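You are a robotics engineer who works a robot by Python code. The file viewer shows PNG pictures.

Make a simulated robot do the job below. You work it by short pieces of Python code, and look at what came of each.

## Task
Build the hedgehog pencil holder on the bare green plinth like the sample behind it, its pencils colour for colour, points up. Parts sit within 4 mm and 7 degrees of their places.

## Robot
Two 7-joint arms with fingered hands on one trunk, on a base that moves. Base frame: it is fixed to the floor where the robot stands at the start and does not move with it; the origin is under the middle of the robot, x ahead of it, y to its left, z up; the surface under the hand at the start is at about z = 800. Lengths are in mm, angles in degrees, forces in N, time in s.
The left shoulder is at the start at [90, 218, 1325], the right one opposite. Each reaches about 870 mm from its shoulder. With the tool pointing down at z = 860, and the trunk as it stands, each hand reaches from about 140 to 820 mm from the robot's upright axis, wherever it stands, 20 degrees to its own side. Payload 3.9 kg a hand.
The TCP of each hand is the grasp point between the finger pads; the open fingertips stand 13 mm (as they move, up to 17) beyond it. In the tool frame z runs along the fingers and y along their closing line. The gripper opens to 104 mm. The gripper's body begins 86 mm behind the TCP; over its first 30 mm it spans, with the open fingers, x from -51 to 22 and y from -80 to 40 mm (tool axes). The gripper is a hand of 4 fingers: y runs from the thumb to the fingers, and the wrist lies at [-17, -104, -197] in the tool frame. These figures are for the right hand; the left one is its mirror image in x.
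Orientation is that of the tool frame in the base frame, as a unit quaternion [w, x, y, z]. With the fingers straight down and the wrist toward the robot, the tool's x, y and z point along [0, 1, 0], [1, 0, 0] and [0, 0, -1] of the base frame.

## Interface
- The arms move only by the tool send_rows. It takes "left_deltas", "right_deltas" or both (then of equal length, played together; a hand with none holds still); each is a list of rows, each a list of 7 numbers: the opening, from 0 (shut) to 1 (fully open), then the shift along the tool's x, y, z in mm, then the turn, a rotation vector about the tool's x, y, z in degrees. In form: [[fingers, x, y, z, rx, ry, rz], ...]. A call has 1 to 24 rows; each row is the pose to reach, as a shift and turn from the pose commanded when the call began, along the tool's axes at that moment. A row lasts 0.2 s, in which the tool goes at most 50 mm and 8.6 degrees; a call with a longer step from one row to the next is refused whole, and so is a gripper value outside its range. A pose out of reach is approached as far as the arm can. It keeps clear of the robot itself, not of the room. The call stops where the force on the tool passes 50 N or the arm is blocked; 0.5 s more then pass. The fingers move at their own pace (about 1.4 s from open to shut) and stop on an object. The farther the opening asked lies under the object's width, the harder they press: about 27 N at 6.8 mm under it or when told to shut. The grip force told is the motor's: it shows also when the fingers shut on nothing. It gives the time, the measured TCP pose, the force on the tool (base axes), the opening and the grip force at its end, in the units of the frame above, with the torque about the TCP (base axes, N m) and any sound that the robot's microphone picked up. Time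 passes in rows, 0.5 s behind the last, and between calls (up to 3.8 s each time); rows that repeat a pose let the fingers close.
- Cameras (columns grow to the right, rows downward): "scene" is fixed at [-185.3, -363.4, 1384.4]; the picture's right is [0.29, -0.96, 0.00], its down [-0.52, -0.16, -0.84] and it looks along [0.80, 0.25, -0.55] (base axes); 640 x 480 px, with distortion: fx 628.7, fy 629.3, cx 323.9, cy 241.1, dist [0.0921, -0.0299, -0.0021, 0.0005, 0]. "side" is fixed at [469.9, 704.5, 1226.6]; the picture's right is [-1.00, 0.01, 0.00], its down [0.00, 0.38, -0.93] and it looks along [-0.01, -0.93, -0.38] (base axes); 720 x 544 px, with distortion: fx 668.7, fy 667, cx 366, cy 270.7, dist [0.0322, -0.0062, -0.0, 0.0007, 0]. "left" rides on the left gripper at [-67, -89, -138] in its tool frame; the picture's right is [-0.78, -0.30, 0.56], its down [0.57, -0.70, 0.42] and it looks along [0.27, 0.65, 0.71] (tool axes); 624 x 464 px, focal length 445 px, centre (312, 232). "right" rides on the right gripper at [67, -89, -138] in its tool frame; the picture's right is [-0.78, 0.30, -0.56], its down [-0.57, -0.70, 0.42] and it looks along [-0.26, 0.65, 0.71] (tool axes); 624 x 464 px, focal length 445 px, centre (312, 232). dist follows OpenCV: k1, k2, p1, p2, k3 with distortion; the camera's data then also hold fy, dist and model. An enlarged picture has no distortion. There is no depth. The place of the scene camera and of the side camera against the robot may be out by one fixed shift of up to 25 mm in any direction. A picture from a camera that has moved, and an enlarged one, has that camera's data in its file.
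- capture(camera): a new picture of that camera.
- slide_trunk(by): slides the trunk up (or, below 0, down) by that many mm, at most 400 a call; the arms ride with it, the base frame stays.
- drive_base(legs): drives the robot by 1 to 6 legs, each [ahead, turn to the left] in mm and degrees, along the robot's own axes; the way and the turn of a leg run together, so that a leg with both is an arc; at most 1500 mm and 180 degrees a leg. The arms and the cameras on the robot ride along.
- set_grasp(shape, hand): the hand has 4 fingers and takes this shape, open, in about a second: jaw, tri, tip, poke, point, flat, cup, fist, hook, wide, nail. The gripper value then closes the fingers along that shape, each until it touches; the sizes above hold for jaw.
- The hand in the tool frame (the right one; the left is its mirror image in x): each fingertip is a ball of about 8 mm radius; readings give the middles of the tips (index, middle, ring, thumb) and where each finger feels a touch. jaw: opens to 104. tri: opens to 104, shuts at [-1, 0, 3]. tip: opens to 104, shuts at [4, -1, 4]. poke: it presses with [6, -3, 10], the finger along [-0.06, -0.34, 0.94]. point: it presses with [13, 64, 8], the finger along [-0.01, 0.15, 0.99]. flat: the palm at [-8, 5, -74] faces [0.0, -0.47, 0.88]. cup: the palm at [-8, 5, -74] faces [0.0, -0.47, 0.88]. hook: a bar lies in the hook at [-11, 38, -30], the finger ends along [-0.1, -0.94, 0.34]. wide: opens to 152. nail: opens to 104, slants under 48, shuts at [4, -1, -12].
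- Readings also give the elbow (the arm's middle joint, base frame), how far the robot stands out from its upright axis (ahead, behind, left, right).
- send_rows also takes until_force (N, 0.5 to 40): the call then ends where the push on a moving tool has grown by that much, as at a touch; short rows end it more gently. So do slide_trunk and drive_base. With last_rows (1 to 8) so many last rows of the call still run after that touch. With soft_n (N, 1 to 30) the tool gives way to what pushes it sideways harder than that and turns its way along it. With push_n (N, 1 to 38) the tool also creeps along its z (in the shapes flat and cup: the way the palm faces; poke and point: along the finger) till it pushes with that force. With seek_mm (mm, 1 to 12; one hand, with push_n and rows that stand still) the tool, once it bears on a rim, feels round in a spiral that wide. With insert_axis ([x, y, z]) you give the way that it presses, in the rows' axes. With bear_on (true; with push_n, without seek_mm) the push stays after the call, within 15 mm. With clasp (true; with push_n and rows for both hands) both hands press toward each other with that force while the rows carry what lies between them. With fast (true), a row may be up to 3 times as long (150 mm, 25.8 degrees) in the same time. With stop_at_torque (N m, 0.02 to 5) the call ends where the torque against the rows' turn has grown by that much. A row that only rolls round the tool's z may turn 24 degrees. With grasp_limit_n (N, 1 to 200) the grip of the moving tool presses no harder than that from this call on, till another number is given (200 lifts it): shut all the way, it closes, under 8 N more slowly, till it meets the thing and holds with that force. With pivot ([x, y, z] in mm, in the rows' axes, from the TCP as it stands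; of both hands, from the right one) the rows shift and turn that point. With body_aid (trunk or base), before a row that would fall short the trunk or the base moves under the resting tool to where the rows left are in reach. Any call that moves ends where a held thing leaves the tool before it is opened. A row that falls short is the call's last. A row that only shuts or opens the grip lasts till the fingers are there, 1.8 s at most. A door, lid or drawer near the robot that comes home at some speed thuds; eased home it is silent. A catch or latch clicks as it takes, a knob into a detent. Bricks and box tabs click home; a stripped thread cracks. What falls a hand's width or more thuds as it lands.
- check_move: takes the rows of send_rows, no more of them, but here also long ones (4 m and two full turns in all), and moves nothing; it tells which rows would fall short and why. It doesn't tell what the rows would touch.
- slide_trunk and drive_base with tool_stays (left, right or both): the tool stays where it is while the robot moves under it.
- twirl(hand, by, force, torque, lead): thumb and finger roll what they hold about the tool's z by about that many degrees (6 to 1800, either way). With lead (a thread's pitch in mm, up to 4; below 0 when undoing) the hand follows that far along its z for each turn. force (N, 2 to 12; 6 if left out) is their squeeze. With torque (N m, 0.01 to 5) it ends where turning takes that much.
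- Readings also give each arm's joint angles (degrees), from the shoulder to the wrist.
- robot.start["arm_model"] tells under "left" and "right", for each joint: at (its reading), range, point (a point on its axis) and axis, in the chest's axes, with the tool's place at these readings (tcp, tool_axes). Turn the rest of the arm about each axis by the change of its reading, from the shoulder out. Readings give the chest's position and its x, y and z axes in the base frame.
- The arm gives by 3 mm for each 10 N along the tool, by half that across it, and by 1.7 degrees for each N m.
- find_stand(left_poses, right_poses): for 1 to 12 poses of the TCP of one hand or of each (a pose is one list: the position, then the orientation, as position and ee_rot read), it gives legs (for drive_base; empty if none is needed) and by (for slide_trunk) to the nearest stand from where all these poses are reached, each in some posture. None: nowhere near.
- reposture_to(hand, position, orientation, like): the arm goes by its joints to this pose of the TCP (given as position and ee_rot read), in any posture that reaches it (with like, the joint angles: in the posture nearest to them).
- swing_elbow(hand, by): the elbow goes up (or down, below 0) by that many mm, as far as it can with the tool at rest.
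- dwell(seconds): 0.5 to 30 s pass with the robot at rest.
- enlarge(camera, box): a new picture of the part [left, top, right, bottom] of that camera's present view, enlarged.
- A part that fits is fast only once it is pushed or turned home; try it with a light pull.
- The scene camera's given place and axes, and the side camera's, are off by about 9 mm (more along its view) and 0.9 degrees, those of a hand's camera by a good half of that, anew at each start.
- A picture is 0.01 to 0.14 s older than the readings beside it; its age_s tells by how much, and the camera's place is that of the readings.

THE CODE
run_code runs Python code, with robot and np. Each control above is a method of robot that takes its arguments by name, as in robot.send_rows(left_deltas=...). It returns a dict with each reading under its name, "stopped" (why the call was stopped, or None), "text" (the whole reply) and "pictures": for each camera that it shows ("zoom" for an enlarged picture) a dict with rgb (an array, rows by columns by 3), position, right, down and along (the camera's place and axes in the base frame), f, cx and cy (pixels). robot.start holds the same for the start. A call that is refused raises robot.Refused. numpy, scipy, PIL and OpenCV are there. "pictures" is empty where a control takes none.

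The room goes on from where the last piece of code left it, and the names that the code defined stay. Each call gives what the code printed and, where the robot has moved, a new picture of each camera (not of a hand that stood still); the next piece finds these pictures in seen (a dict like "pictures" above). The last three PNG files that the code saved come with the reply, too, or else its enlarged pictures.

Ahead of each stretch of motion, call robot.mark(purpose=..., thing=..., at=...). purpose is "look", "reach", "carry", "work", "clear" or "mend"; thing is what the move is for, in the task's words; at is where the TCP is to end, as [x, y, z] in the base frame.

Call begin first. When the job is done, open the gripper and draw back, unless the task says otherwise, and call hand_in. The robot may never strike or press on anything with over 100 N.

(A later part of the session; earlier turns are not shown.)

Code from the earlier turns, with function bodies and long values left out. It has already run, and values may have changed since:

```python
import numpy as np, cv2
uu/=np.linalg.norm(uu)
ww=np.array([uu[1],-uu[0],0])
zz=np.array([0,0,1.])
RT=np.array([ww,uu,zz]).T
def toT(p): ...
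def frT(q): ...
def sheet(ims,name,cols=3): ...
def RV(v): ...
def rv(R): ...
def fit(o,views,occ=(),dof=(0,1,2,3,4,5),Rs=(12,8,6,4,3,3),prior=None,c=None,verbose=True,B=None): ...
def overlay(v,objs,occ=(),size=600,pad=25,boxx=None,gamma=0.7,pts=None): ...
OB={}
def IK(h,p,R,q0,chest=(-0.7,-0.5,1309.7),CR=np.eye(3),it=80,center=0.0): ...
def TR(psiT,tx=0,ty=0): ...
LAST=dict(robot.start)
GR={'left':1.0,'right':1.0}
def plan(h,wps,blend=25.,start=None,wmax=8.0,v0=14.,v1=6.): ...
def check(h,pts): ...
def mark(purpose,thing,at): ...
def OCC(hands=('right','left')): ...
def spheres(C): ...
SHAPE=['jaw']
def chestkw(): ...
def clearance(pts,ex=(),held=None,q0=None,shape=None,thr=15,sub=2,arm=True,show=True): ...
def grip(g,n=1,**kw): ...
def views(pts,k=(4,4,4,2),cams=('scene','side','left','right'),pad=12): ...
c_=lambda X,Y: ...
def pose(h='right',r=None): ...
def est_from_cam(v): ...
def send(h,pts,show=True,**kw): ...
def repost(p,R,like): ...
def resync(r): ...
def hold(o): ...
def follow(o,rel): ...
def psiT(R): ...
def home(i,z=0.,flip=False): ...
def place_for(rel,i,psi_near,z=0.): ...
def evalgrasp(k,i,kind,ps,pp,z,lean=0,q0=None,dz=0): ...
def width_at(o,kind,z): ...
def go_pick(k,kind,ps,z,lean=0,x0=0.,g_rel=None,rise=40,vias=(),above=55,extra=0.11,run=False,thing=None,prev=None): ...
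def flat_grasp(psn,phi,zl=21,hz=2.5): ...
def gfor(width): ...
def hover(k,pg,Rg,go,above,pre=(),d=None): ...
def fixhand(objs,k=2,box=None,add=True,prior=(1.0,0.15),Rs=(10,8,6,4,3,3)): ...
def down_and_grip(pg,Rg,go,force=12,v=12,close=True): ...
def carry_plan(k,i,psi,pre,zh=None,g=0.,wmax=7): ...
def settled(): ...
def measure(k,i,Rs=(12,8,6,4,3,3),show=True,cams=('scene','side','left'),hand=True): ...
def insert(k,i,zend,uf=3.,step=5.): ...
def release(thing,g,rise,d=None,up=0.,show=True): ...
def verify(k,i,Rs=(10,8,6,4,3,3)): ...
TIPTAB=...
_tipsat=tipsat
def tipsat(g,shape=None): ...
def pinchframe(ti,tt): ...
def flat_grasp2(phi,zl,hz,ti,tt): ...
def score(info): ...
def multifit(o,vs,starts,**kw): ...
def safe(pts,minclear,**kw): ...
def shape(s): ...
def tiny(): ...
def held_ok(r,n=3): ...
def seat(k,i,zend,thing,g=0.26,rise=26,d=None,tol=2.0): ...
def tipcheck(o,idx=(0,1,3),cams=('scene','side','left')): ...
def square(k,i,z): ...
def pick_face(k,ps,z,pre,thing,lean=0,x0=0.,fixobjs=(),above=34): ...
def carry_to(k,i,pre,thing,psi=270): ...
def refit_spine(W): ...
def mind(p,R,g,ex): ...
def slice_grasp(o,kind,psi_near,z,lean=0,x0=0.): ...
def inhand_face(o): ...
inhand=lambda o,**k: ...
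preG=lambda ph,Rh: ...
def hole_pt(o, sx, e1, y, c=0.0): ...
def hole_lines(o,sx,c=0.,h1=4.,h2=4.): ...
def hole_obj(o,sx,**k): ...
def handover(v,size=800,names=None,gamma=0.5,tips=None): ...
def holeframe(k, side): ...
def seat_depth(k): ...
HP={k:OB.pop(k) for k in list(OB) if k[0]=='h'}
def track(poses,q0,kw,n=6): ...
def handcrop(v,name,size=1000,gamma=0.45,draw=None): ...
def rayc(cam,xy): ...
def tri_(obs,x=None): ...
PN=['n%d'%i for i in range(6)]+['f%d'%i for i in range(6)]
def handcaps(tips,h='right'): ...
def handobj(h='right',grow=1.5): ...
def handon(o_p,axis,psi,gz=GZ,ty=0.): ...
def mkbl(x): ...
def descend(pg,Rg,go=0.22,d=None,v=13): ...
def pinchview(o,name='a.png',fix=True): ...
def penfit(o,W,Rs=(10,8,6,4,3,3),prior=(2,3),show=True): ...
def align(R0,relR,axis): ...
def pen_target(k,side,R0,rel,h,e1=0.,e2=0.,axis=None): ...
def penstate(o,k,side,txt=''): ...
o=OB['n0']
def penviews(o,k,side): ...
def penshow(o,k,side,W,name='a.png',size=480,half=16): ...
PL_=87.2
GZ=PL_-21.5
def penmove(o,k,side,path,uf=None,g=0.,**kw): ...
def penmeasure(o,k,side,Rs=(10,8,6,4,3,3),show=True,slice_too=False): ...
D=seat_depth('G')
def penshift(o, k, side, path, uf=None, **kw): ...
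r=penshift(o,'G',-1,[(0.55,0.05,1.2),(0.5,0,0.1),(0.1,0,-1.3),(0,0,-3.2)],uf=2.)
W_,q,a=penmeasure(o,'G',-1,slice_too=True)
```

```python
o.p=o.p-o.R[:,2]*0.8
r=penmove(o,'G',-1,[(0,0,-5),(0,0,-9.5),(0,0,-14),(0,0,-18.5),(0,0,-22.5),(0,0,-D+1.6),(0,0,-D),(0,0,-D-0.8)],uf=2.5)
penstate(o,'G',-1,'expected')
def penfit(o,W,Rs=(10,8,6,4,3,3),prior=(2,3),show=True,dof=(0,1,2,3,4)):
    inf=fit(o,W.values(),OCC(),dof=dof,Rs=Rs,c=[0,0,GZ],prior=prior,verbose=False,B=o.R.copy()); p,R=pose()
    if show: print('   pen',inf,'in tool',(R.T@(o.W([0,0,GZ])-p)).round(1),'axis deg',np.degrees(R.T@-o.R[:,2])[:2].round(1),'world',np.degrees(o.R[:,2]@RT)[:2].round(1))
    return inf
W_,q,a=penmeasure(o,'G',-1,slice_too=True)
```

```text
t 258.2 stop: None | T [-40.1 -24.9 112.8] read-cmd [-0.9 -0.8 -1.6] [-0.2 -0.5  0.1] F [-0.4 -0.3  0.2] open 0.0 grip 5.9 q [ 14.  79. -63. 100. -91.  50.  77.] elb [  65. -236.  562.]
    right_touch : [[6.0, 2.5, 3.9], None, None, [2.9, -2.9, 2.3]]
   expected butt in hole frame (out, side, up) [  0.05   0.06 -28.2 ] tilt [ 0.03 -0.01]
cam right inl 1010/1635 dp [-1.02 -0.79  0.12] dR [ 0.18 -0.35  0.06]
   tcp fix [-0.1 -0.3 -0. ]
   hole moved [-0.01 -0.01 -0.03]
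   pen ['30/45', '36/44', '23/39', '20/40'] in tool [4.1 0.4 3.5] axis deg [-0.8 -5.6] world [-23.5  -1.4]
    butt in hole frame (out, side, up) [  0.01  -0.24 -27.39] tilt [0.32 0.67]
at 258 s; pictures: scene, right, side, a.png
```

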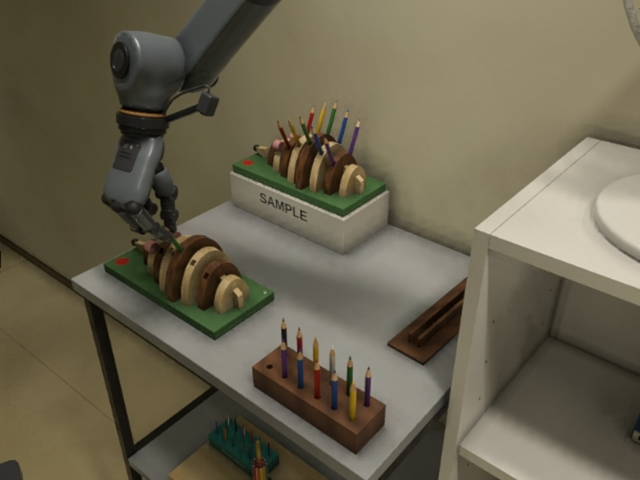

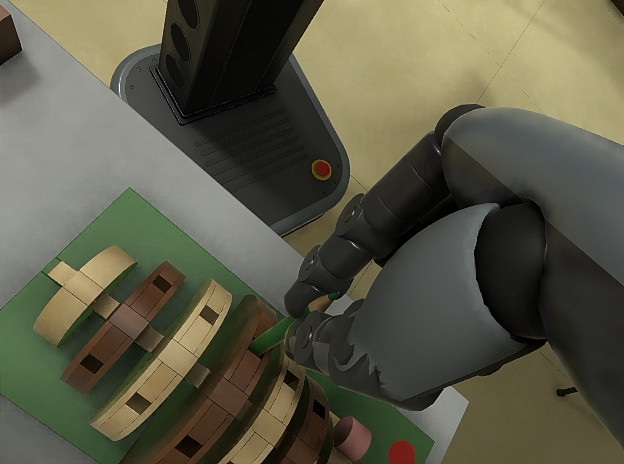

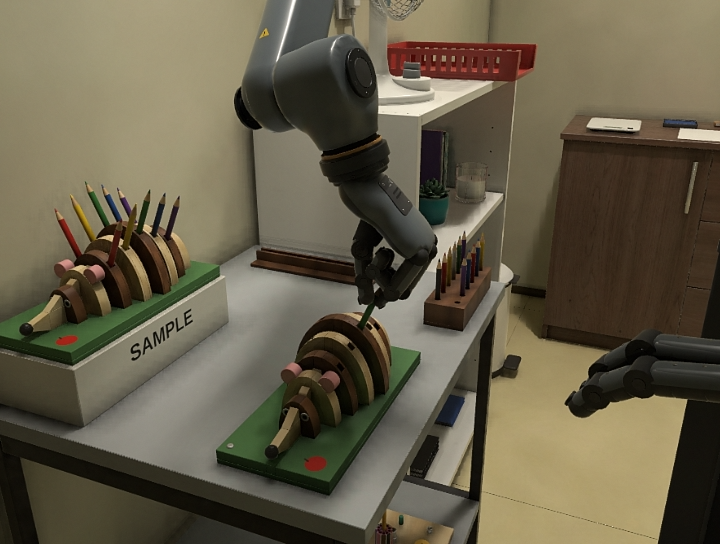

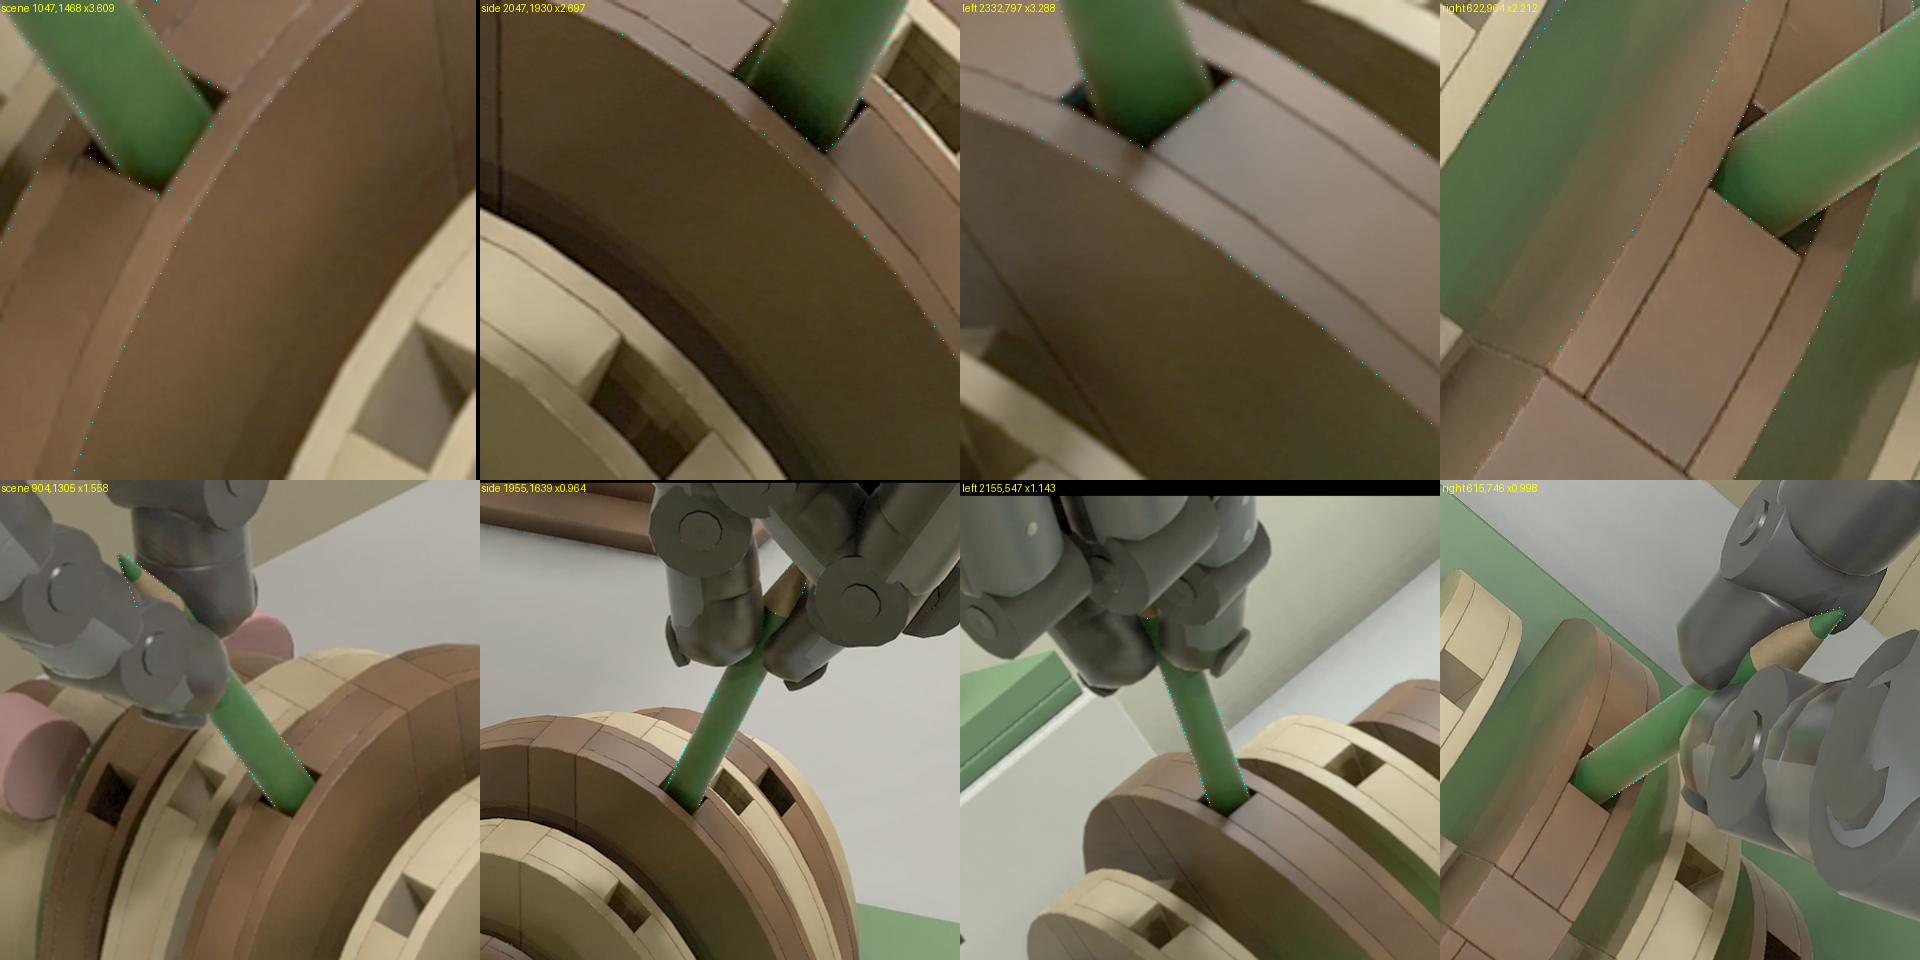

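```python
SEQ=[('f1','D2',-1,(100,170)),('n1','D1',-1,(160,260)),('n2','L2',-1,(170,250)),('f2','L1',-1,(100,250)),('n3','D2',1,(200,290)),('f5','D1',1,(200,260)),('n5','L1',1,(190,240)),('f4','G',1,(190,260)),('n4','L2',1,(150,260))]
def mindist(p,R,g,objs,tips=None):
    Pn,rr,nm=spheres(handcaps(tipsat(g) if tips is None else tips)); best=(99,'','')
    for dz in (0,8,16):
        W=Pn@R.T+p-R[:,2]*dz
        for k,o in objs.items():
            Q=o.L(W); z=np.clip(Q[:,2],0,PL_); d=np.hypot(np.maximum(np.hypot(Q[:,0],Q[:,1])-o.parts[0].rad(z),0),Q[:,2]-z)-rr; a=d.argmin()
            if d[a]<best[0]: best=(round(float(d[a]),1),k,nm[a])
    return best
TOPEN=np.array([[7.8,16.5,4.3],[-11.2,-4.3,-45.9],[-29.8,-6.8,-53.7],[0.1,-19.7,2.5]])
gone=['n0']; placed={'hGn':HP['hGn']}
for pk,k,side,rng in SEQ:
    others={n:OB[n] for n in PN if n not in gone+[pk]}; out=[]
    for ty in(0,-10,10):
        c=[(mindist(*handon(OB[pk].p,zz,psi,GZ,ty),0.22,others,TOPEN),psi) for psi in range(rng[0],rng[1]+1,5)]; ok=[ps for d,ps in c if d[0]>=min(7,max(c)[0][0]-0.5)]
        hk='h'+k+('f' if side>0 else 'n'); h=HP[hk]; base=360 if side>0 else 180
        c2=[(mindist(*handon(h.p,h.R[:,2],psi,GZ,ty),0.22,placed,TOPEN),psi) for psi in range(base-40,base+41,5)]; ok2=[ps for d,ps in c2 if d[0]>=min(7,max(c2)[0][0]-0.5)]
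        print(pk,hk,'ty',ty,'pick',max(c),(min(ok),max(ok)),'place',max(c2),(min(ok2),max(ok2)))
    gone.append(pk); placed[hk]=h
```

```text
f1 hD2n ty 0 pick ((5.3, 'n1', 'ihub2'), 130) (125, 130) place ((40.1, 'hGn', 'thub2'), 180) (140, 220)
f1 hD2n ty -10 pick ((4.0, 'f0', 'ihub2'), 120) (120, 120) place ((42.1, 'hGn', 'thub2'), 180) (140, 220)
f1 hD2n ty 10 pick ((2.7, 'n1', 'ihub2'), 130) (125, 130) place ((37.2, 'hGn', 'thub2'), 180) (140, 220)
n1 hD1n ty 0 pick ((13.7, 'f0', 't2'), 175) (160, 190) place ((20.0, 'hGn', 'r2'), 215) (200, 220)
n1 hD1n ty -10 pick ((13.3, 'f0', 'thub2'), 170) (160, 180) place ((17.2, 'hGn', 'r2'), 210) (200, 220)
n1 hD1n ty 10 pick ((12.5, 'f0', 't2'), 180) (170, 190) place ((20.9, 'hGn', 'thub2'), 220) (155, 220)
n2 hL2n ty 0 pick ((6.2, 'f2', 'thub2'), 215) (215, 215) place ((4.6, 'hGn', 't2'), 210) (205, 210)
n2 hL2n ty -10 pick ((7.0, 'f2', 't2'), 210) (210, 210) place ((3.5, 'hGn', 'thub2'), 205) (205, 205)
n2 hL2n ty 10 pick ((3.5, 'f2', 'thub2'), 215) (215, 215) place ((6.2, 'hGn', 'm1'), 150) (145, 155)
f2 hL1n ty 0 pick ((12.3, 'n3', 'ihub2'), 170) (135, 180) place ((15.3, 'hD2n', 'mhub2'), 175) (145, 220)
f2 hL1n ty -10 pick ((6.4, 'f0', 'mhub1'), 135) (135, 175) place ((11.1, 'hGn', 'i2'), 210) (140, 220)
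f2 hL1n ty 10 pick ((14.8, 'n3', 'ihub2'), 160) (140, 175) place ((16.5, 'hGn', 'thub2'), 175) (150, 210)
n3 hD2f ty 0 pick ((6.2, 'f3', 'thub2'), 215) (215, 215) place ((48.6, 'hD2n', 't2'), 320) (320, 400)
n3 hD2f ty -10 pick ((7.0, 'f3', 't2'), 210) (210, 210) place ((49.3, 'hD2n', 't2'), 320) (320, 400)
n3 hD2f ty 10 pick ((3.5, 'f3', 'thub2'), 215) (215, 215) place ((48.0, 'hD2n', 't2'), 320) (320, 400)
f5 hD1f ty 0 pick ((5.8, 'n5', 'm1'), 210) (210, 215) place ((52.5, 'hD1n', 't2'), 400) (320, 400)
f5 hD1f ty -10 pick ((2.9, 'n4', 'r1'), 210) (205, 210) place ((52.7, 'hD1n', 't2'), 400) (320, 400)
f5 hD1f ty 10 pick ((7.9, 'f4', 't2'), 210) (210, 210) place ((52.5, 'hD1n', 't2'), 400) (320, 400)
n5 hL1f ty 0 pick ((5.5, 'n4', 'mhub2'), 190) (190, 190) place ((20.5, 'hD2f', 'i2'), 340) (320, 385)
n5 hL1f ty -10 pick ((3.7, 'f4', 't1'), 215) (210, 215) place ((19.7, 'hD1f', 'rhub1'), 340) (320, 385)
n5 hL1f ty 10 pick ((8.9, 'f4', 'thub2'), 190) (190, 190) place ((19.8, 'hD2f', 'i2'), 340) (320, 380)
f4 hGf ty 0 pick ((5.8, 'n4', 'm1'), 210) (210, 215) place ((19.2, 'hL1f', 'i2'), 340) (320, 380)
f4 hGf ty -10 pick ((3.2, 'n4', 'mhub1'), 210) (205, 210) place ((18.4, 'hL1f', 't2'), 335) (320, 380)
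f4 hGf ty 10 pick ((7.9, 'f3', 't2'), 210) (210, 210) place ((18.3, 'hL1f', 'thub2'), 335) (320, 380)
n4 hL2f ty 0 pick ((15.4, 'f3', 'r1'), 165) (150, 260) place ((15.5, 'hD1f', 'm1'), 350) (325, 400)
n4 hL2f ty -10 pick ((16.5, 'f3', 'thub2'), 260) (150, 260) place ((11.4, 'hD1f', 't2'), 390) (320, 400)
n4 hL2f ty 10 pick ((17.4, 'f3', 'r1'), 160) (150, 260) place ((16.3, 'hGf', 'i2'), 360) (330, 390)
at 258 s; pictures: none, as the robot has not moved
```

```python
placed={k:HP[k] for k in('hGn','hD2n','hD1n','hL1n')}; h=HP['hL2n']
for ty in(0,10,15,20,25,30):
    c2=[(mindist(*handon(h.p,h.R[:,2],psi,GZ,ty),0.22,placed,TOPEN),psi) for psi in range(150,231,10)]; print(ty,[(ps,d[0],d[1][1:3],d[2]) for d,ps in c2])
    others={n:OB[n] for n in PN if n not in('n0','f1','n1','f2','n2')}
    c=[(mindist(*handon(OB['n2'].p,zz,psi,GZ,ty),0.22,others,TOPEN),psi) for psi in range(150,231,10)]; print('    pick n2',max(c))
others={n:OB[n] for n in PN if n not in('n0','f1','n1','f2')}
print([(mindist(*handon(OB['f2'].p,zz,psi,GZ,0),0.22,others,TOPEN),psi) for psi in range(115,146,5)])
```

```text
0 [(150, -0.6, 'Gn', 'm1'), (160, -0.4, 'Gn', 'mhub2'), (170, -1.7, 'Gn', 'mhub2'), (180, -2.0, 'Gn', 'mhub2'), (190, -0.9, 'Gn', 'mhub2'), (200, 2.5, 'Gn', 'mhub2'), (210, 4.6, 'Gn', 't2'), (220, 1.0, 'Gn', 'thub2'), (230, -2.5, 'Gn', 'thub2')]
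    pick n2 ((16.1, 'f3', 'thub2'), 180)
10 [(150, 6.2, 'Gn', 'm1'), (160, 5.1, 'Gn', 'mhub2'), (170, 4.2, 'Gn', 'mhub2'), (180, 3.6, 'Gn', 'mhub2'), (190, 3.0, 'Gn', 'mhub2'), (200, 4.0, 'Gn', 'mhub2'), (210, 4.0, 'D1', 'ihub2'), (220, 0.1, 'D1', 'ihub2'), (230, -1.9, 'Gn', 't2')]
    pick n2 ((13.3, 'f3', 'thub2'), 180)
15 [(150, 8.1, 'Gn', 'r1'), (160, 7.9, 'Gn', 'r1'), (170, 7.3, 'Gn', 'mhub2'), (180, 6.6, 'Gn', 'mhub2'), (190, 5.6, 'Gn', 'mhub2'), (200, 5.6, 'Gn', 'mhub2'), (210, 2.6, 'D1', 'ihub2'), (220, -1.1, 'D1', 'ihub2'), (230, -2.7, 'D1', 'i2')]
    pick n2 ((11.7, 'n3', 'i2'), 190)
20 [(150, 10.3, 'Gn', 'r1'), (160, 10.2, 'Gn', 'r1'), (170, 10.1, 'Gn', 'r1'), (180, 9.6, 'Gn', 'mhub2'), (190, 7.9, 'D1', 'i2'), (200, 5.3, 'D1', 'i2'), (210, 1.4, 'D1', 'ihub2'), (220, -1.8, 'D1', 'ihub2'), (230, -3.7, 'D1', 'i2')]
    pick n2 ((10.4, 'n3', 'i2'), 190)
25 [(150, 12.9, 'Gn', 'r1'), (160, 12.9, 'Gn', 'r1'), (170, 11.8, 'D1', 'i2'), (180, 9.0, 'D1', 'i2'), (190, 6.3, 'D1', 'i2'), (200, 3.7, 'D1', 'i2'), (210, 0.4, 'D1', 'ihub2'), (220, -1.9, 'D1', 'i2'), (230, -4.7, 'D1', 'i2')]
    pick n2 ((9.0, 'n3', 'i2'), 190)
30 [(150, 15.1, 'D1', 'thub2'), (160, 13.1, 'D1', 'i2'), (170, 10.2, 'D1', 'i2'), (180, 7.3, 'D1', 'i2'), (190, 4.5, 'D1', 'i2'), (200, 2.0, 'D1', 'i2'), (210, -0.5, 'D1', 'ihub2'), (220, -3.2, 'D1', 'i2'), (230, -5.8, 'D1', 'i2')]
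    pick n2 ((7.7, 'n3', 'i2'), 190)
[((1.1, 'f3', 'thub2'), 115), ((3.1, 'f3', 'thub2'), 120), ((5.0, 'f3', 'thub2'), 125), ((5.3, 'n2', 'ihub2'), 130), ((3.0, 'n2', 'ihub2'), 135), ((0.8, 'n2', 'ihub2'), 140), ((-1.6, 'n2', 'ihub2'), 145)]
at 258 s; pictures: none, as the robot has not moved
```

```python
GO=0.21
def tipsat(g,shape=None):
    if (shape or SHAPE[0])!='tip': return _tipsat(g,shape)
    G=[0,0.21,0.624,1.0]; A=np.array([[[7.4,4.3,4],[-10.8,-2.4,-54],[-30.2,-5.7,-62],[-0.7,-8.4,2.7]],TOPEN,TIPTAB['A'][2],TIPTAB['A'][3]])
    return np.array([[np.interp(g,G,A[:,i,j]) for j in range(3)] for i in range(4)])
INB=[k for k in PN if k!='n0']; DONE={'n0':('G',-1)}
def blockrefs(ex=()): return [OB[k] for k in INB if k not in ex]+[OB['BL']]
def leave_plan(cur,pk,psi,ty=0.,via=None,back=38):
    p,R=pose(); a=OB[cur].R[:,2]; pg,Rg=handon(OB[pk].p,zz,psi,GZ,ty); g0=GR['right']; GR['right']=GO
    Rm=R@RV(0.2*rv(R.T@Rg)); via=[(p+a*back+zz*14-uu*45,Rm,GO)] if via is None else via(p,R,a,pg,Rg)
    pts=plan('right',[(p+a*back,R,GO,20)]+via+[(pg+zz*68+uu*22,Rg,GO),(pg+zz*52,Rg,GO,20),(pg+zz*40,Rg,GO,14)],v0=7,blend=12); GR['right']=g0
    pts=[(p,R,GO)]+pts; print(len(pts),'rows',check('right',pts)); clearance(pts,thr=22); return pts,pg,Rg
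pts,pg,Rg=leave_plan('n0','f1',128); print([toT(a).round(0).tolist() for a,b,g in pts]); clearance([(pg+zz*20,Rg,GO),(pg,Rg,GO)],thr=22,q0=clearance(pts,show=False)); tiny()
```

```text
15 rows every row is in reach
clear: [(5.3, 'n0', 'i2', 0), (17.5, 'f1', 't2', 14), (18.1, 'f2', 't2', 14), (18.1, 'n1', 'i2', 14), (19.6, 'f0', 'i2', 14)] margin 7 q [-53.  87. -43. 100.  17.  37.  -3.] elbT [  10. -378.  634.]
[[-40.0, -25.0, 113.0], [-45.0, -26.0, 124.0], [-53.0, -26.0, 141.0], [-56.0, -39.0, 152.0], [-56.0, -61.0, 158.0], [-54.0, -88.0, 158.0], [-52.0, -115.0, 154.0], [-50.0, -142.0, 149.0], [-48.0, -169.0, 144.0], [-46.0, -196.0, 139.0], [-44.0, -222.0, 134.0], [-42.0, -242.0, 131.0], [-41.0, -260.0, 123.0], [-41.0, -273.0, 112.0], [-41.0, -273.0, 101.0]]
clear: [(5.8, 'f0', 'm1', 1), (6.0, 'f2', 'thub2', 1), (6.0, 'n1', 'ihub2', 1), (6.7, 'f1', 'i2', 1)] margin 18 q [-44.  80. -50.  91.  12.  38.  -0.] elbT [   0. -384.  592.]
at 258 s; pictures: scene, side, a.png
```

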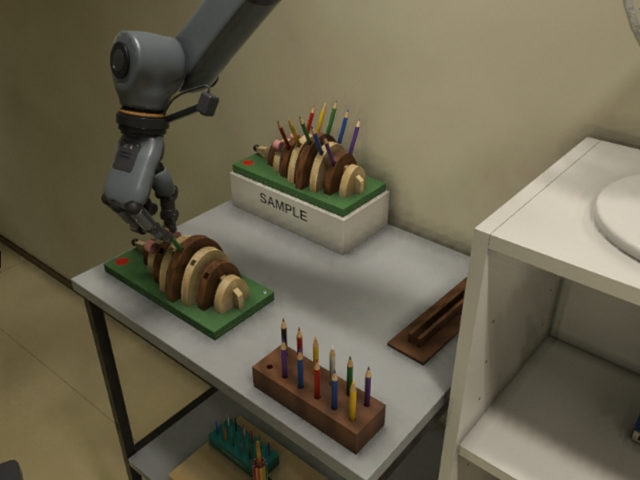

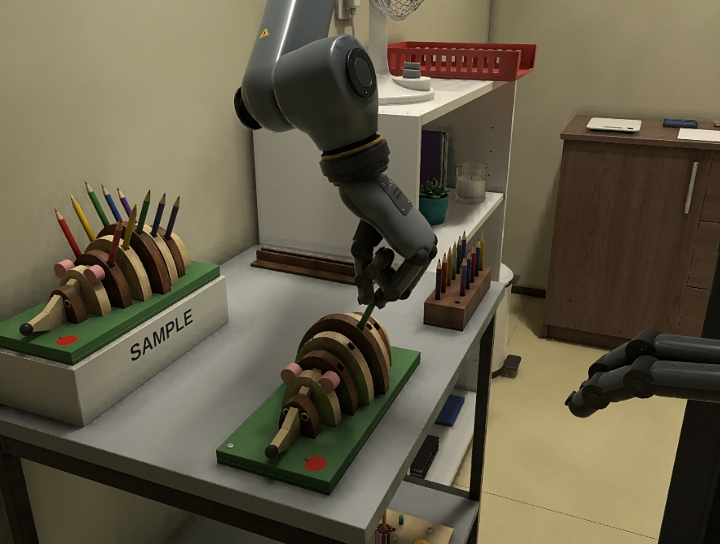

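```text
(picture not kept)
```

```python
def seated_check(pk,k,side,show=False):
    o=OB[pk]; m,H=holeframe(k,side); reg=[o.W([0,0,z]) for z in(20,PL_+5)]+[m+np.array([a,b,c]) for a in(-15,15) for b in(-15,15) for c in(-15,10)]
    W=views(reg,k=(6,6,5,3),cams=('scene','side','left'),pad=6)
    inf=fit(o,W.values(),OCC(),dof=(0,1,2,3,4),Rs=(10,8,6,4,3,3),c=[0,0,50],prior=(2,3),verbose=False,B=o.R.copy())
    q,a=penstate(o,k,side,'%s %s depth wanted %.1f:'%(pk,inf,seat_depth(k)))
    if show: sheet([overlay(v,[o],OCC(),500,gamma=0.55,pad=50) for v in W.values()],'b.png',3)
    return score(inf)>90 and abs(q[2]+seat_depth(k))<2.5 and np.abs(a).max()<4
def let_go(pk,thing,back=38):
    k,side=DONE[pk]; release(thing,GO,back,d=holeframe(k,side)[1][:,2]); return seated_check(pk,k,side,show=True)
def fly_to(pk,psi,thing,ty=0.,via=None,go=True):
    p,R=pose(); pg,Rg=handon(OB[pk].p,zz,psi,GZ,ty)
    via=[(p+zz*10-uu*45,R@RV(0.15*rv(R.T@Rg)),GO)] if via is None else via(p,R,pg,Rg)
    pts=plan('right',via+[(pg+zz*66+uu*22,Rg,GO),(pg+zz*52,Rg,GO,20),(pg+zz*40,Rg,GO,14)],v0=10,blend=12)
    c=check('right',pts+[(pg,Rg,GO)]); print(len(pts),'rows',c); q=clearance(pts,thr=22)
    if not go or not c.startswith('every'): return None
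    mark('reach',thing,pg); r=send('right',pts)
    if r['stopped']: return None
    v=fixhand(blockrefs(),k=3,add=False,Rs=(14,10,8,6,4,3,3)); print('   tips',r['right_fingertips'],'to go',((pg-pose()[0])@RT).round(1))
    clearance([(pg+zz*20,Rg,GO),(pg,Rg,GO)],thr=12,arm=False); overlay(v,blockrefs(),OCC(),600,gamma=0.6).save('c.png'); return pg,Rg
if let_go('n0','green pencil'): G_next=fly_to('f1',128,'red pencil')
```

```text
t 260.5 stop: None | T [-55.7 -25.7 147.5] read-cmd [-0.3 -0.1 -0.2] [-0.3 -0.1  0.2] F [-0.1 -0.7 -0.2] open 21.5 grip 0.1 q [ 14.  83. -62. 108. -92.  51.  82.] elb [  72. -241.  585.]
   n0 ['68/92', '75/91', '70/91'] depth wanted 27.3: butt in hole frame (out, side, up) [ -0.17   0.04 -27.5 ] tilt [ 1.15 -1.02]
12 rows every row is in reach
clear: [(17.5, 'f1', 't2', 11), (18.1, 'f2', 't2', 11), (18.1, 'n1', 'i2', 11), (19.6, 'f0', 'i2', 11), (21.7, 'n0', 't2', 0)] margin 7 q [-54.  86. -41.  99.  15.  37.  -2.] elbT [   7. -381.  634.]
t 263.3 stop: None | T [ -41.  -273.1  101.2] read-cmd [ 1.5 -0.4  0.2] [-0.6 -0.1  0.1] F [-0.1  0.8  0.1] open 21.5 grip 0.0 q [-49.  89. -48. 101.  21.  37.  -6.] elb [  17. -368.  638.]
cam right inl 705/982 dp [ 0.18 -1.18  1.68] dR [-0.23 -0.06 -0.16]
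   tcp fix [ 0.64 -1.67  1.21]
   tips [[7.9, 16.9, 4.1], [-10.5, -3.1, -45.8], [-30.0, -7.3, -53.8], [-0.1, -19.4, 2.9]] to go [ -1.1   1.8 -41.3]
clear: [(5.8, 'f0', 'm1', 1), (6.0, 'f2', 'thub2', 1), (6.0, 'n1', 'ihub2', 1), (6.7, 'f1', 'i2', 1)]
at 263 s; pictures: scene, right, side, b.png, c.png
```

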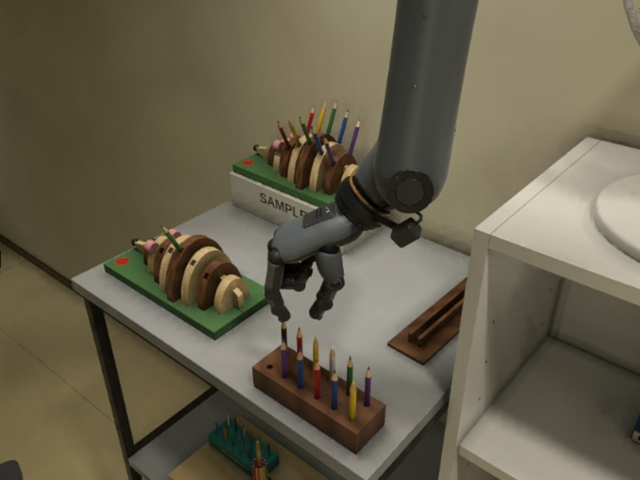

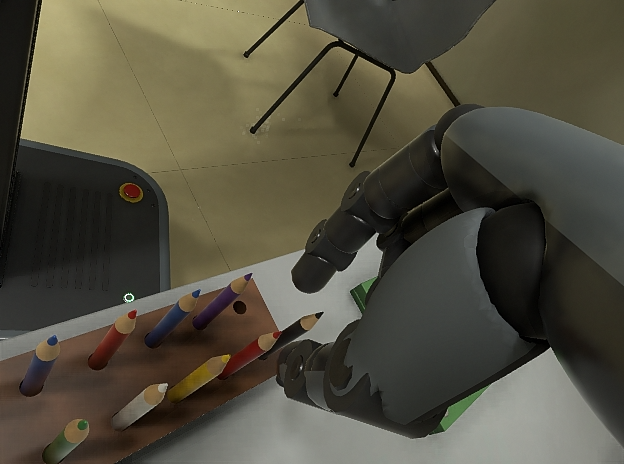

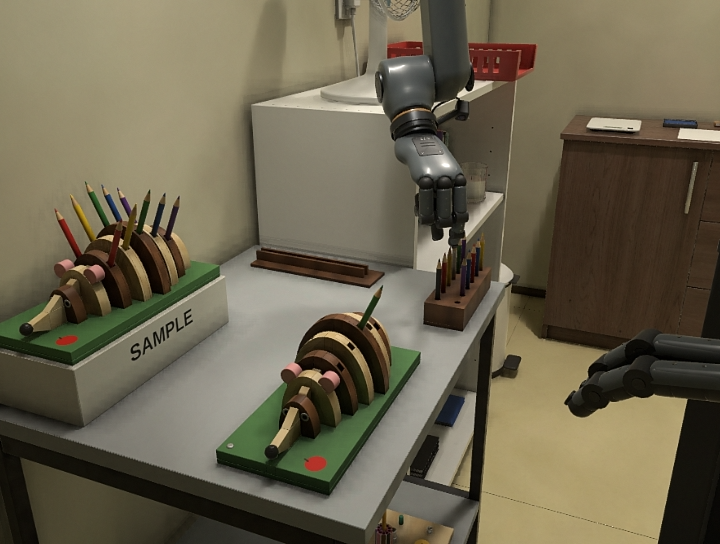

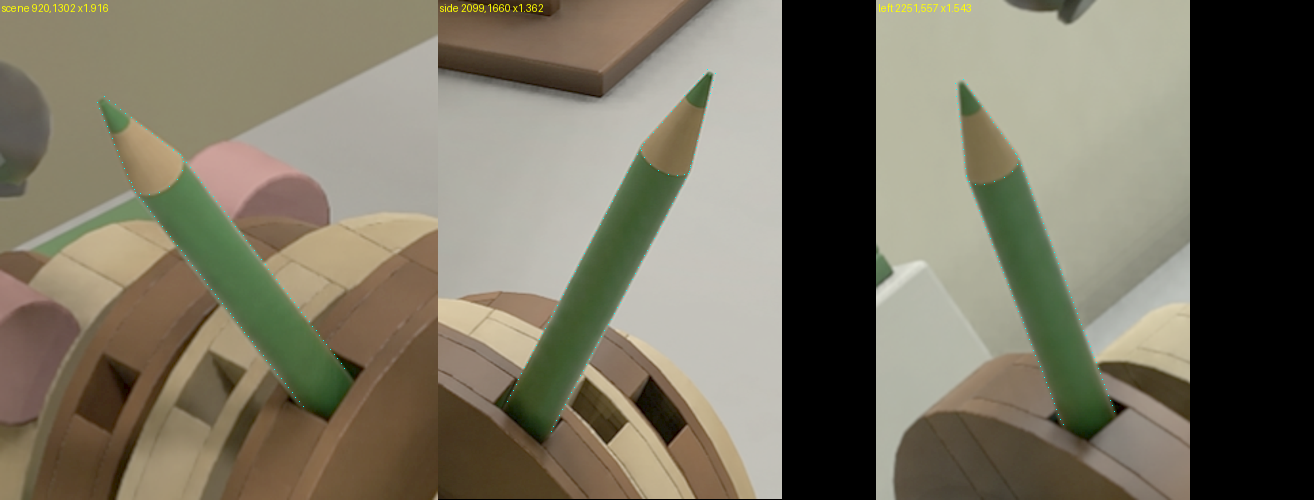

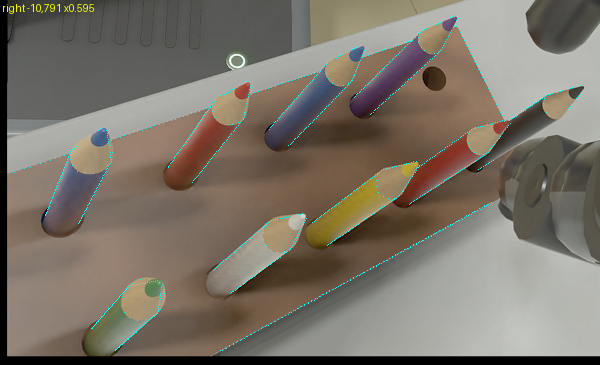

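```python
def take(pk,pg,Rg,force=6):
    o=OB[pk]; r=descend(pg,Rg,GO)
    if r['stopped']: return False
    v=fixhand(blockrefs(),k=3,add=False); p,R=pose(); c=R.T@(o.W([0,0,GZ])-p); print('   pencil in tool',c.round(1))
    if abs(c[0]-3.85)>1.3 or abs(c[1]+0.7)>2.2 or abs(c[2]-3.1)>2: print('OFF CENTRE'); return False
    r=grip(0.0,1,grasp_limit_n=force); t=r.get('right_touch')
    if not(t and t[0] and t[3]): print('no touch'); return False
    INB.remove(pk); W=pinchview(o); penfit(o,W,dof=(0,1,3,4),prior=(1.5,2)); return True
def tilted(k,side,dl):
    H=holeframe(k,side)[1]; return H[:,2]*np.cos(np.radians(dl))-H[:,0]*np.sin(np.radians(dl))
def carry_pen_plan(pk,k,side,psi,via,h=10.,dl=6.,lift=42):
    o=OB[pk]; rel=hold(o); p,R=pose(); a=holeframe(k,side)[1][:,2]; ph,Rh=pen_target(k,side,TR(psi),rel,h,1.0,0,axis=tilted(k,side,dl))
    wps=[(p+zz*lift,R,0.,16)]
    for q,f,v in via:   # butt place (T), share of the turn, speed
        Rq_=R@RV(f*rv(R.T@Rh)); wps.append((frT(q)-Rq_@rel[0],Rq_,0.,v))
    wps+=[(ph+a*14,Rh,0.,16),(ph,Rh,0.,10)]
    pts=plan('right',wps,v0=6,wmax=7.5,blend=10); c=check('right',pts); print(len(pts),'rows',c)
    i0=next(i for i,x in enumerate(pts) if (x[0]-p)@zz>33); clearance([(x,y,0.02) for x,y,g in pts[i0:]],held=(pk,)+rel,thr=22)
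    print('   butt',[toT(x+y@rel[0]).round(0).astype(int).tolist() for x,y,g in pts]); return pts,rel
ok=take('f1',*G_next)
if ok: pts,rel=carry_pen_plan('f1','D2',-1,175,[([-52,-268,60],0,30),([-70,-235,90],0.1,44),([-72,-30,84],0.9,40),([-55,12,80],1,26)])
```

```text
t 265.3 stop: None | T [ -41.6 -272.9   61.2] read-cmd [-1.   1.   0.1] [-0.2  0.3  0.1] F [0.2 0.1 0.2] open 21.5 grip 0.0 q [-40.  81. -54.  91.  15.  38.  -2.] elb [  10. -377.  593.]
cam right inl 602/869 dp [-0.05  0.49  0.34] dR [-0.03  0.15 -0.12]
   tcp fix [-0.14  0.44  0.31]
   pencil in tool [ 4.  -1.6  3.4]
t 266.8 stop: None | T [ -41.7 -272.5   61.5] read-cmd [-0.7  0.5 -0. ] [-0.2  0.1  0.2] F [ 0.1 -0.1  0.1] open 4.8 grip 5.8 q [-40.  81. -54.  91.  15.  38.  -2.] elb [  10. -377.  593.]
    right_touch : [[5.2, 0.0, 3.0], None, None, [1.5, -6.0, 3.2]]
   tips [[7.5, 5.7, 3.9], [-11.0, -3.3, -49.6], [-30.4, -7.5, -58.4], [-1.4, -12.4, 2.3]]
cam right inl 574/820 dp [0.02 0.13 0.08] dR [-0.06 -0.02  0.02]
   tcp fix [ 0.02 -0.   -0.04]
   pencil grip pt in tool [ 4.  -1.6  3.4] axis [-0.03 -0.08  1.  ]
   pen ['35/51', '17/26', '26/29'] in tool [ 3.4 -2.5  3.3] axis deg [-1.8 -3. ] world [ 0.8 -1.1]
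17 rows every row is in reach
clear: [(8.3, 'D2', 'HELD', 14), (8.9, 'f0', 'HELD', 2), (14.5, 'L1', 'HELD', 14), (15.5, 'BL', 'HELD', 0), (16.1, 'n1', 'HELD', 2), (16.4, 'E', 'HELD', 14), (20.0, 'f2', 'HELD', 0)] margin 1 q [ 37.  80. -88.  99. -73.  37.  81.] elbT [  80. -185.  591.]
   butt [[-44, -275, 3], [-44, -275, 19], [-45, -275, 34], [-50, -270, 54], [-61, -251, 75], [-70, -221, 89], [-71, -189, 88], [-71, -156, 87], [-71, -123, 86], [-71, -90, 85], [-72, -56, 84], [-71, -28, 84], [-62, -5, 82], [-52, 12, 79], [-39, 19, 75], [-31, 22, 68], [-27, 22, 60]]
at 267 s; pictures: scene, right, side, a.png
```

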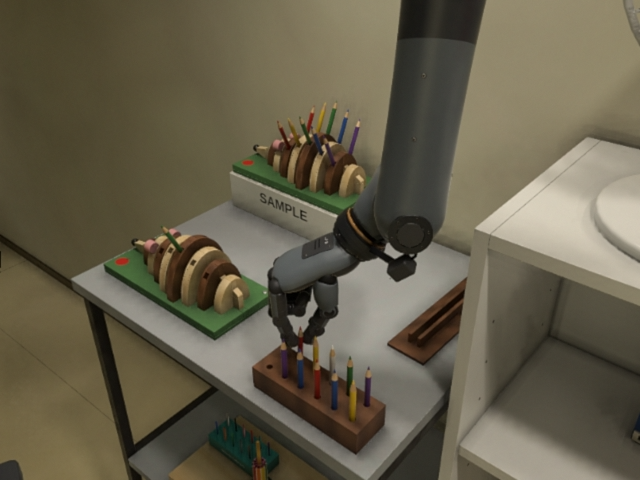

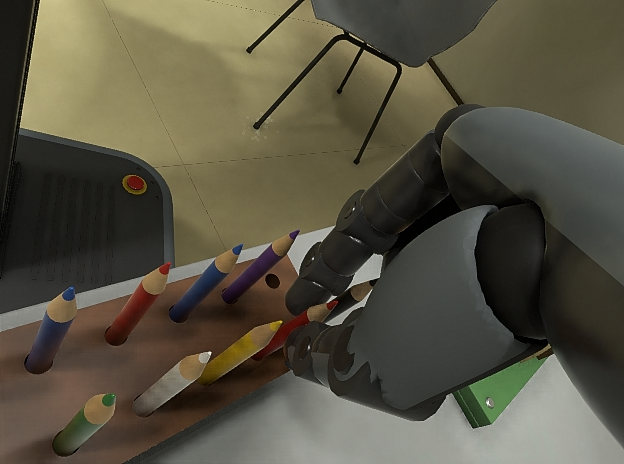

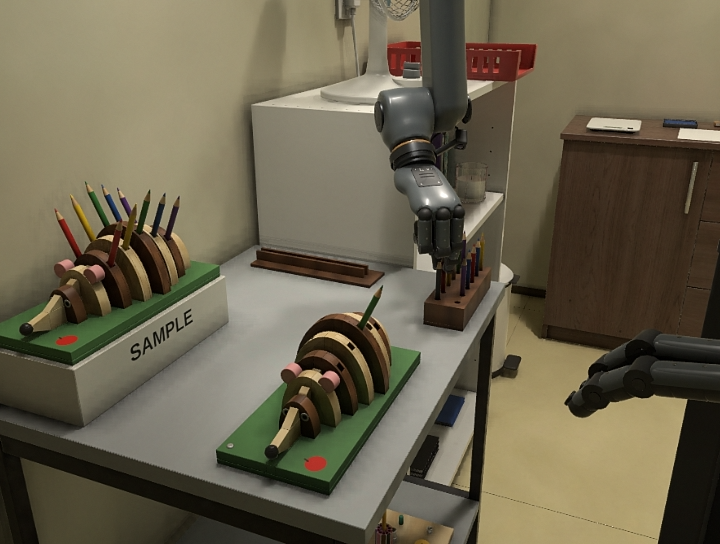

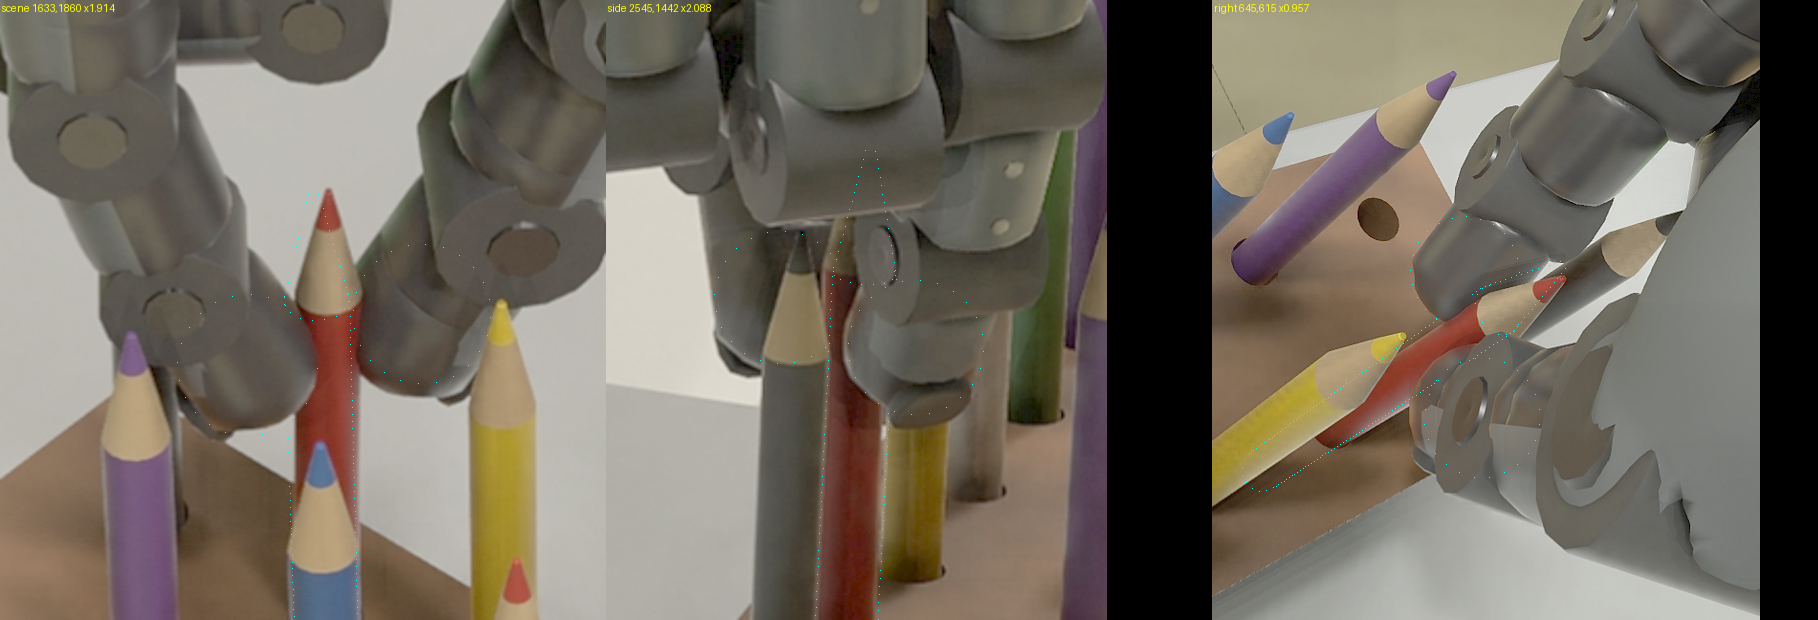

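```python
pts,rel=carry_pen_plan('f1','D2',-1,178,[([-50,-272,66],0.08,30),([-62,-240,96],0.35,44),([-72,-30,86],0.95,44),([-55,14,82],1,26)])
q=np.array(LAST['right_joint angles'])
for x,y,g in pts[::2]: q,e,_=IK('right',x,y,q,**chestkw()); print(q.round(0),end=' ')
tiny()
```

```text
17 rows every row is in reach
clear: [(8.3, 'D2', 'HELD', 14), (9.9, 'f0', 'HELD', 3), (14.4, 'L1', 'HELD', 14), (15.5, 'BL', 'HELD', 0), (16.2, 'n1', 'HELD', 2), (16.5, 'E', 'HELD', 14), (19.6, 'f2', 'HELD', 0)] margin 1 q [ 22.  77. -68.  97. -82.  47.  82.] elbT [  72. -210.  561.]
   butt [[-44, -275, 3], [-44, -275, 19], [-44, -275, 34], [-48, -273, 54], [-53, -264, 73], [-59, -249, 88], [-63, -221, 95], [-65, -180, 93], [-67, -138, 91], [-69, -96, 89], [-71, -56, 87], [-70, -26, 86], [-61, -2, 83], [-52, 14, 81], [-39, 20, 75], [-31, 22, 68], [-27, 22, 60]]
[-43.  83. -52.  94.  16.  37.  -3.] [-49.  89. -47. 101.  20.  37.  -6.] [-61. 100. -38. 114.  27.  31. -16.] [-64. 111. -29. 127.  36.  18. -27.] [-12. 102. -65. 120. -41.  17.  46.] [ 14.  91. -71. 114. -80.  33.  86.] [ 21.  82. -70. 108. -85.  43.  89.] [ 23.  79. -69. 101. -83.  46.  85.] [ 23.  77. -69.  97. -81.  46.  82.]
at 267 s; pictures: scene, side, a.png
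```

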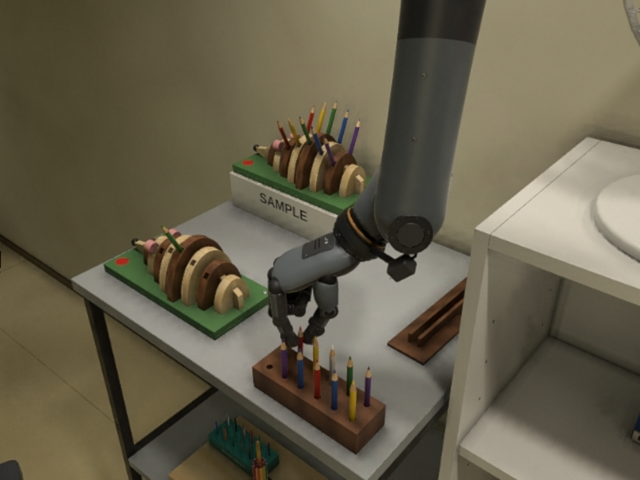

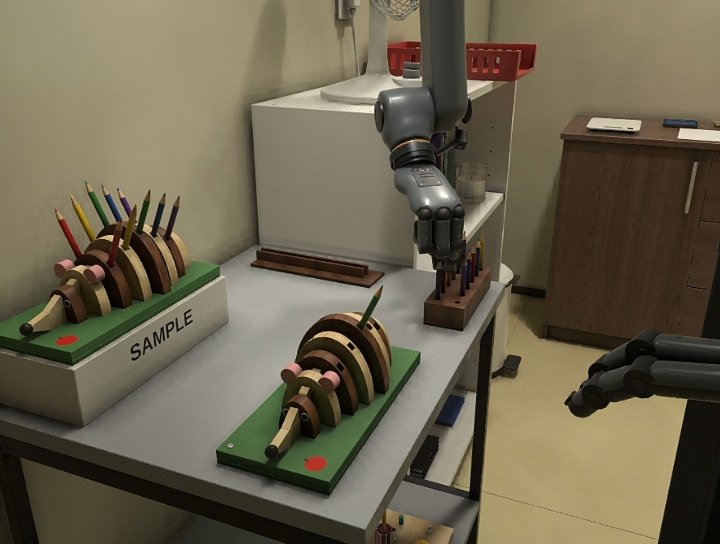

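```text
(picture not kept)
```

```python
def carry_pen_plan(pk,k,side,psi,via,h=10.,dl=6.,lift=42,wmax=7.5):
    o=OB[pk]; rel=hold(o); p,R=pose(); a=holeframe(k,side)[1][:,2]; ph,Rh=pen_target(k,side,TR(psi),rel,h,1.0,0,axis=tilted(k,side,dl))
    wps=[(p+zz*lift,R,0.,16)]
    for q,ps,ln,v in via:   # butt place (T), heading, lean toward +w, speed
        Rq_=align(TR(ps),rel[1],zz*np.cos(np.radians(ln))+ww*np.sin(np.radians(ln))); wps.append((frT(q)-Rq_@rel[0],Rq_,0.,v))
    wps+=[(ph+a*14,Rh,0.,16),(ph,Rh,0.,10)]
    pts=plan('right',wps,v0=6,wmax=wmax,blend=10); c=check('right',pts); print(len(pts),'rows',c)
    i0=next(i for i,x in enumerate(pts) if (x[0]-p)@zz>33); clearance([(x,y,0.02) for x,y,g in pts[i0:]],held=(pk,)+rel,thr=22)
    print('   butt',[toT(x+y@rel[0]).round(0).astype(int).tolist() for x,y,g in pts])
    q=np.array(LAST['right_joint angles']); Q=[]
    for x,y,g in pts: q,e,_=IK('right',x,y,q,**chestkw()); Q.append(q)
    Q=np.array(Q); print('   joint min',Q.min(0).round(),'max',Q.max(0).round(),'step',np.abs(np.diff(Q,axis=0)).max(0).round()); return pts,rel
pts,rel=carry_pen_plan('f1','D2',-1,182,[([-30,-274,62],136,2,30),([-14,-235,86],160,3,44),([-40,-130,90],185,-3,44),([-72,-35,86],188,-14,44),([-56,14,82],182,-18,26)]); tiny()
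```

```text
20 rows every row is in reach
clear: [(8.3, 'D2', 'HELD', 17), (14.4, 'L1', 'HELD', 17), (15.7, 'BL', 'HELD', 0), (16.4, 'E', 'HELD', 17), (16.4, 'f0', 'HELD', 3), (19.6, 'f2', 'HELD', 0), (22.0, 'n1', 'i2', 0)] margin 17 q [ 16.  74. -58.  96. -87.  54.  80.] elbT [  64. -219.  541.]
   butt [[-44, -275, 3], [-44, -275, 19], [-43, -275, 34], [-37, -275, 48], [-30, -272, 63], [-25, -262, 69], [-20, -251, 76], [-16, -239, 83], [-19, -216, 87], [-26, -187, 88], [-33, -157, 89], [-42, -125, 90], [-54, -87, 88], [-66, -52, 87], [-69, -26, 85], [-61, -2, 83], [-52, 14, 80], [-39, 20, 75], [-31, 22, 68], [-27, 22, 60]]
   joint min [-49.  74. -59.  94. -89.  37.  -6.] max [ 16. 101. -48. 108.  20.  54.  86.] step [ 8.  5.  2.  3. 13.  3. 15.]
at 267 s; pictures: scene, side, a.png
```

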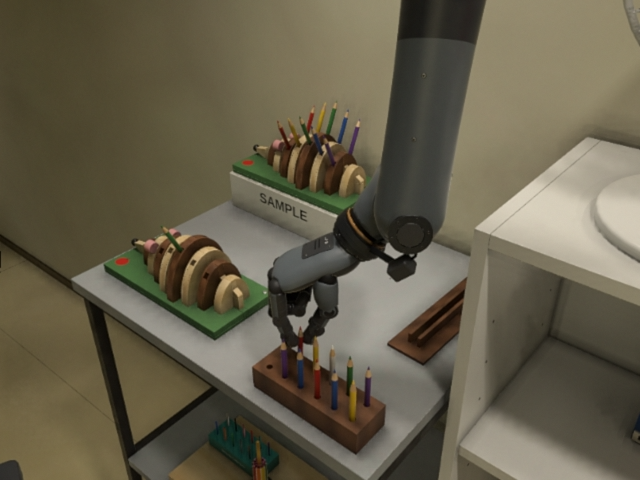

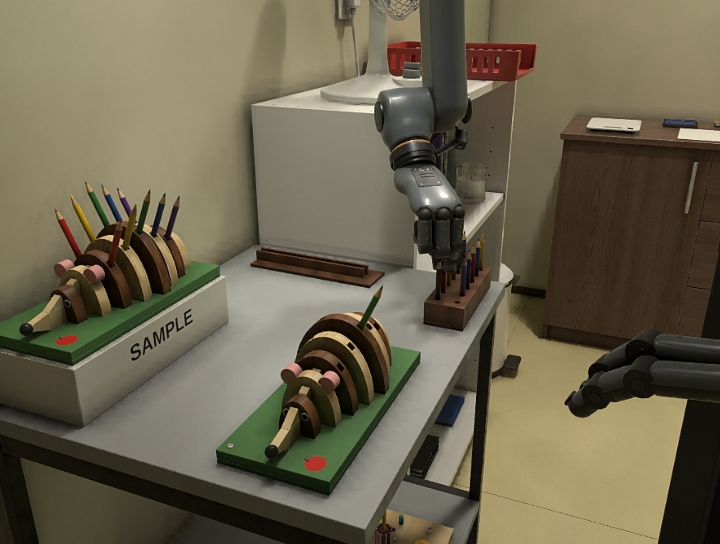

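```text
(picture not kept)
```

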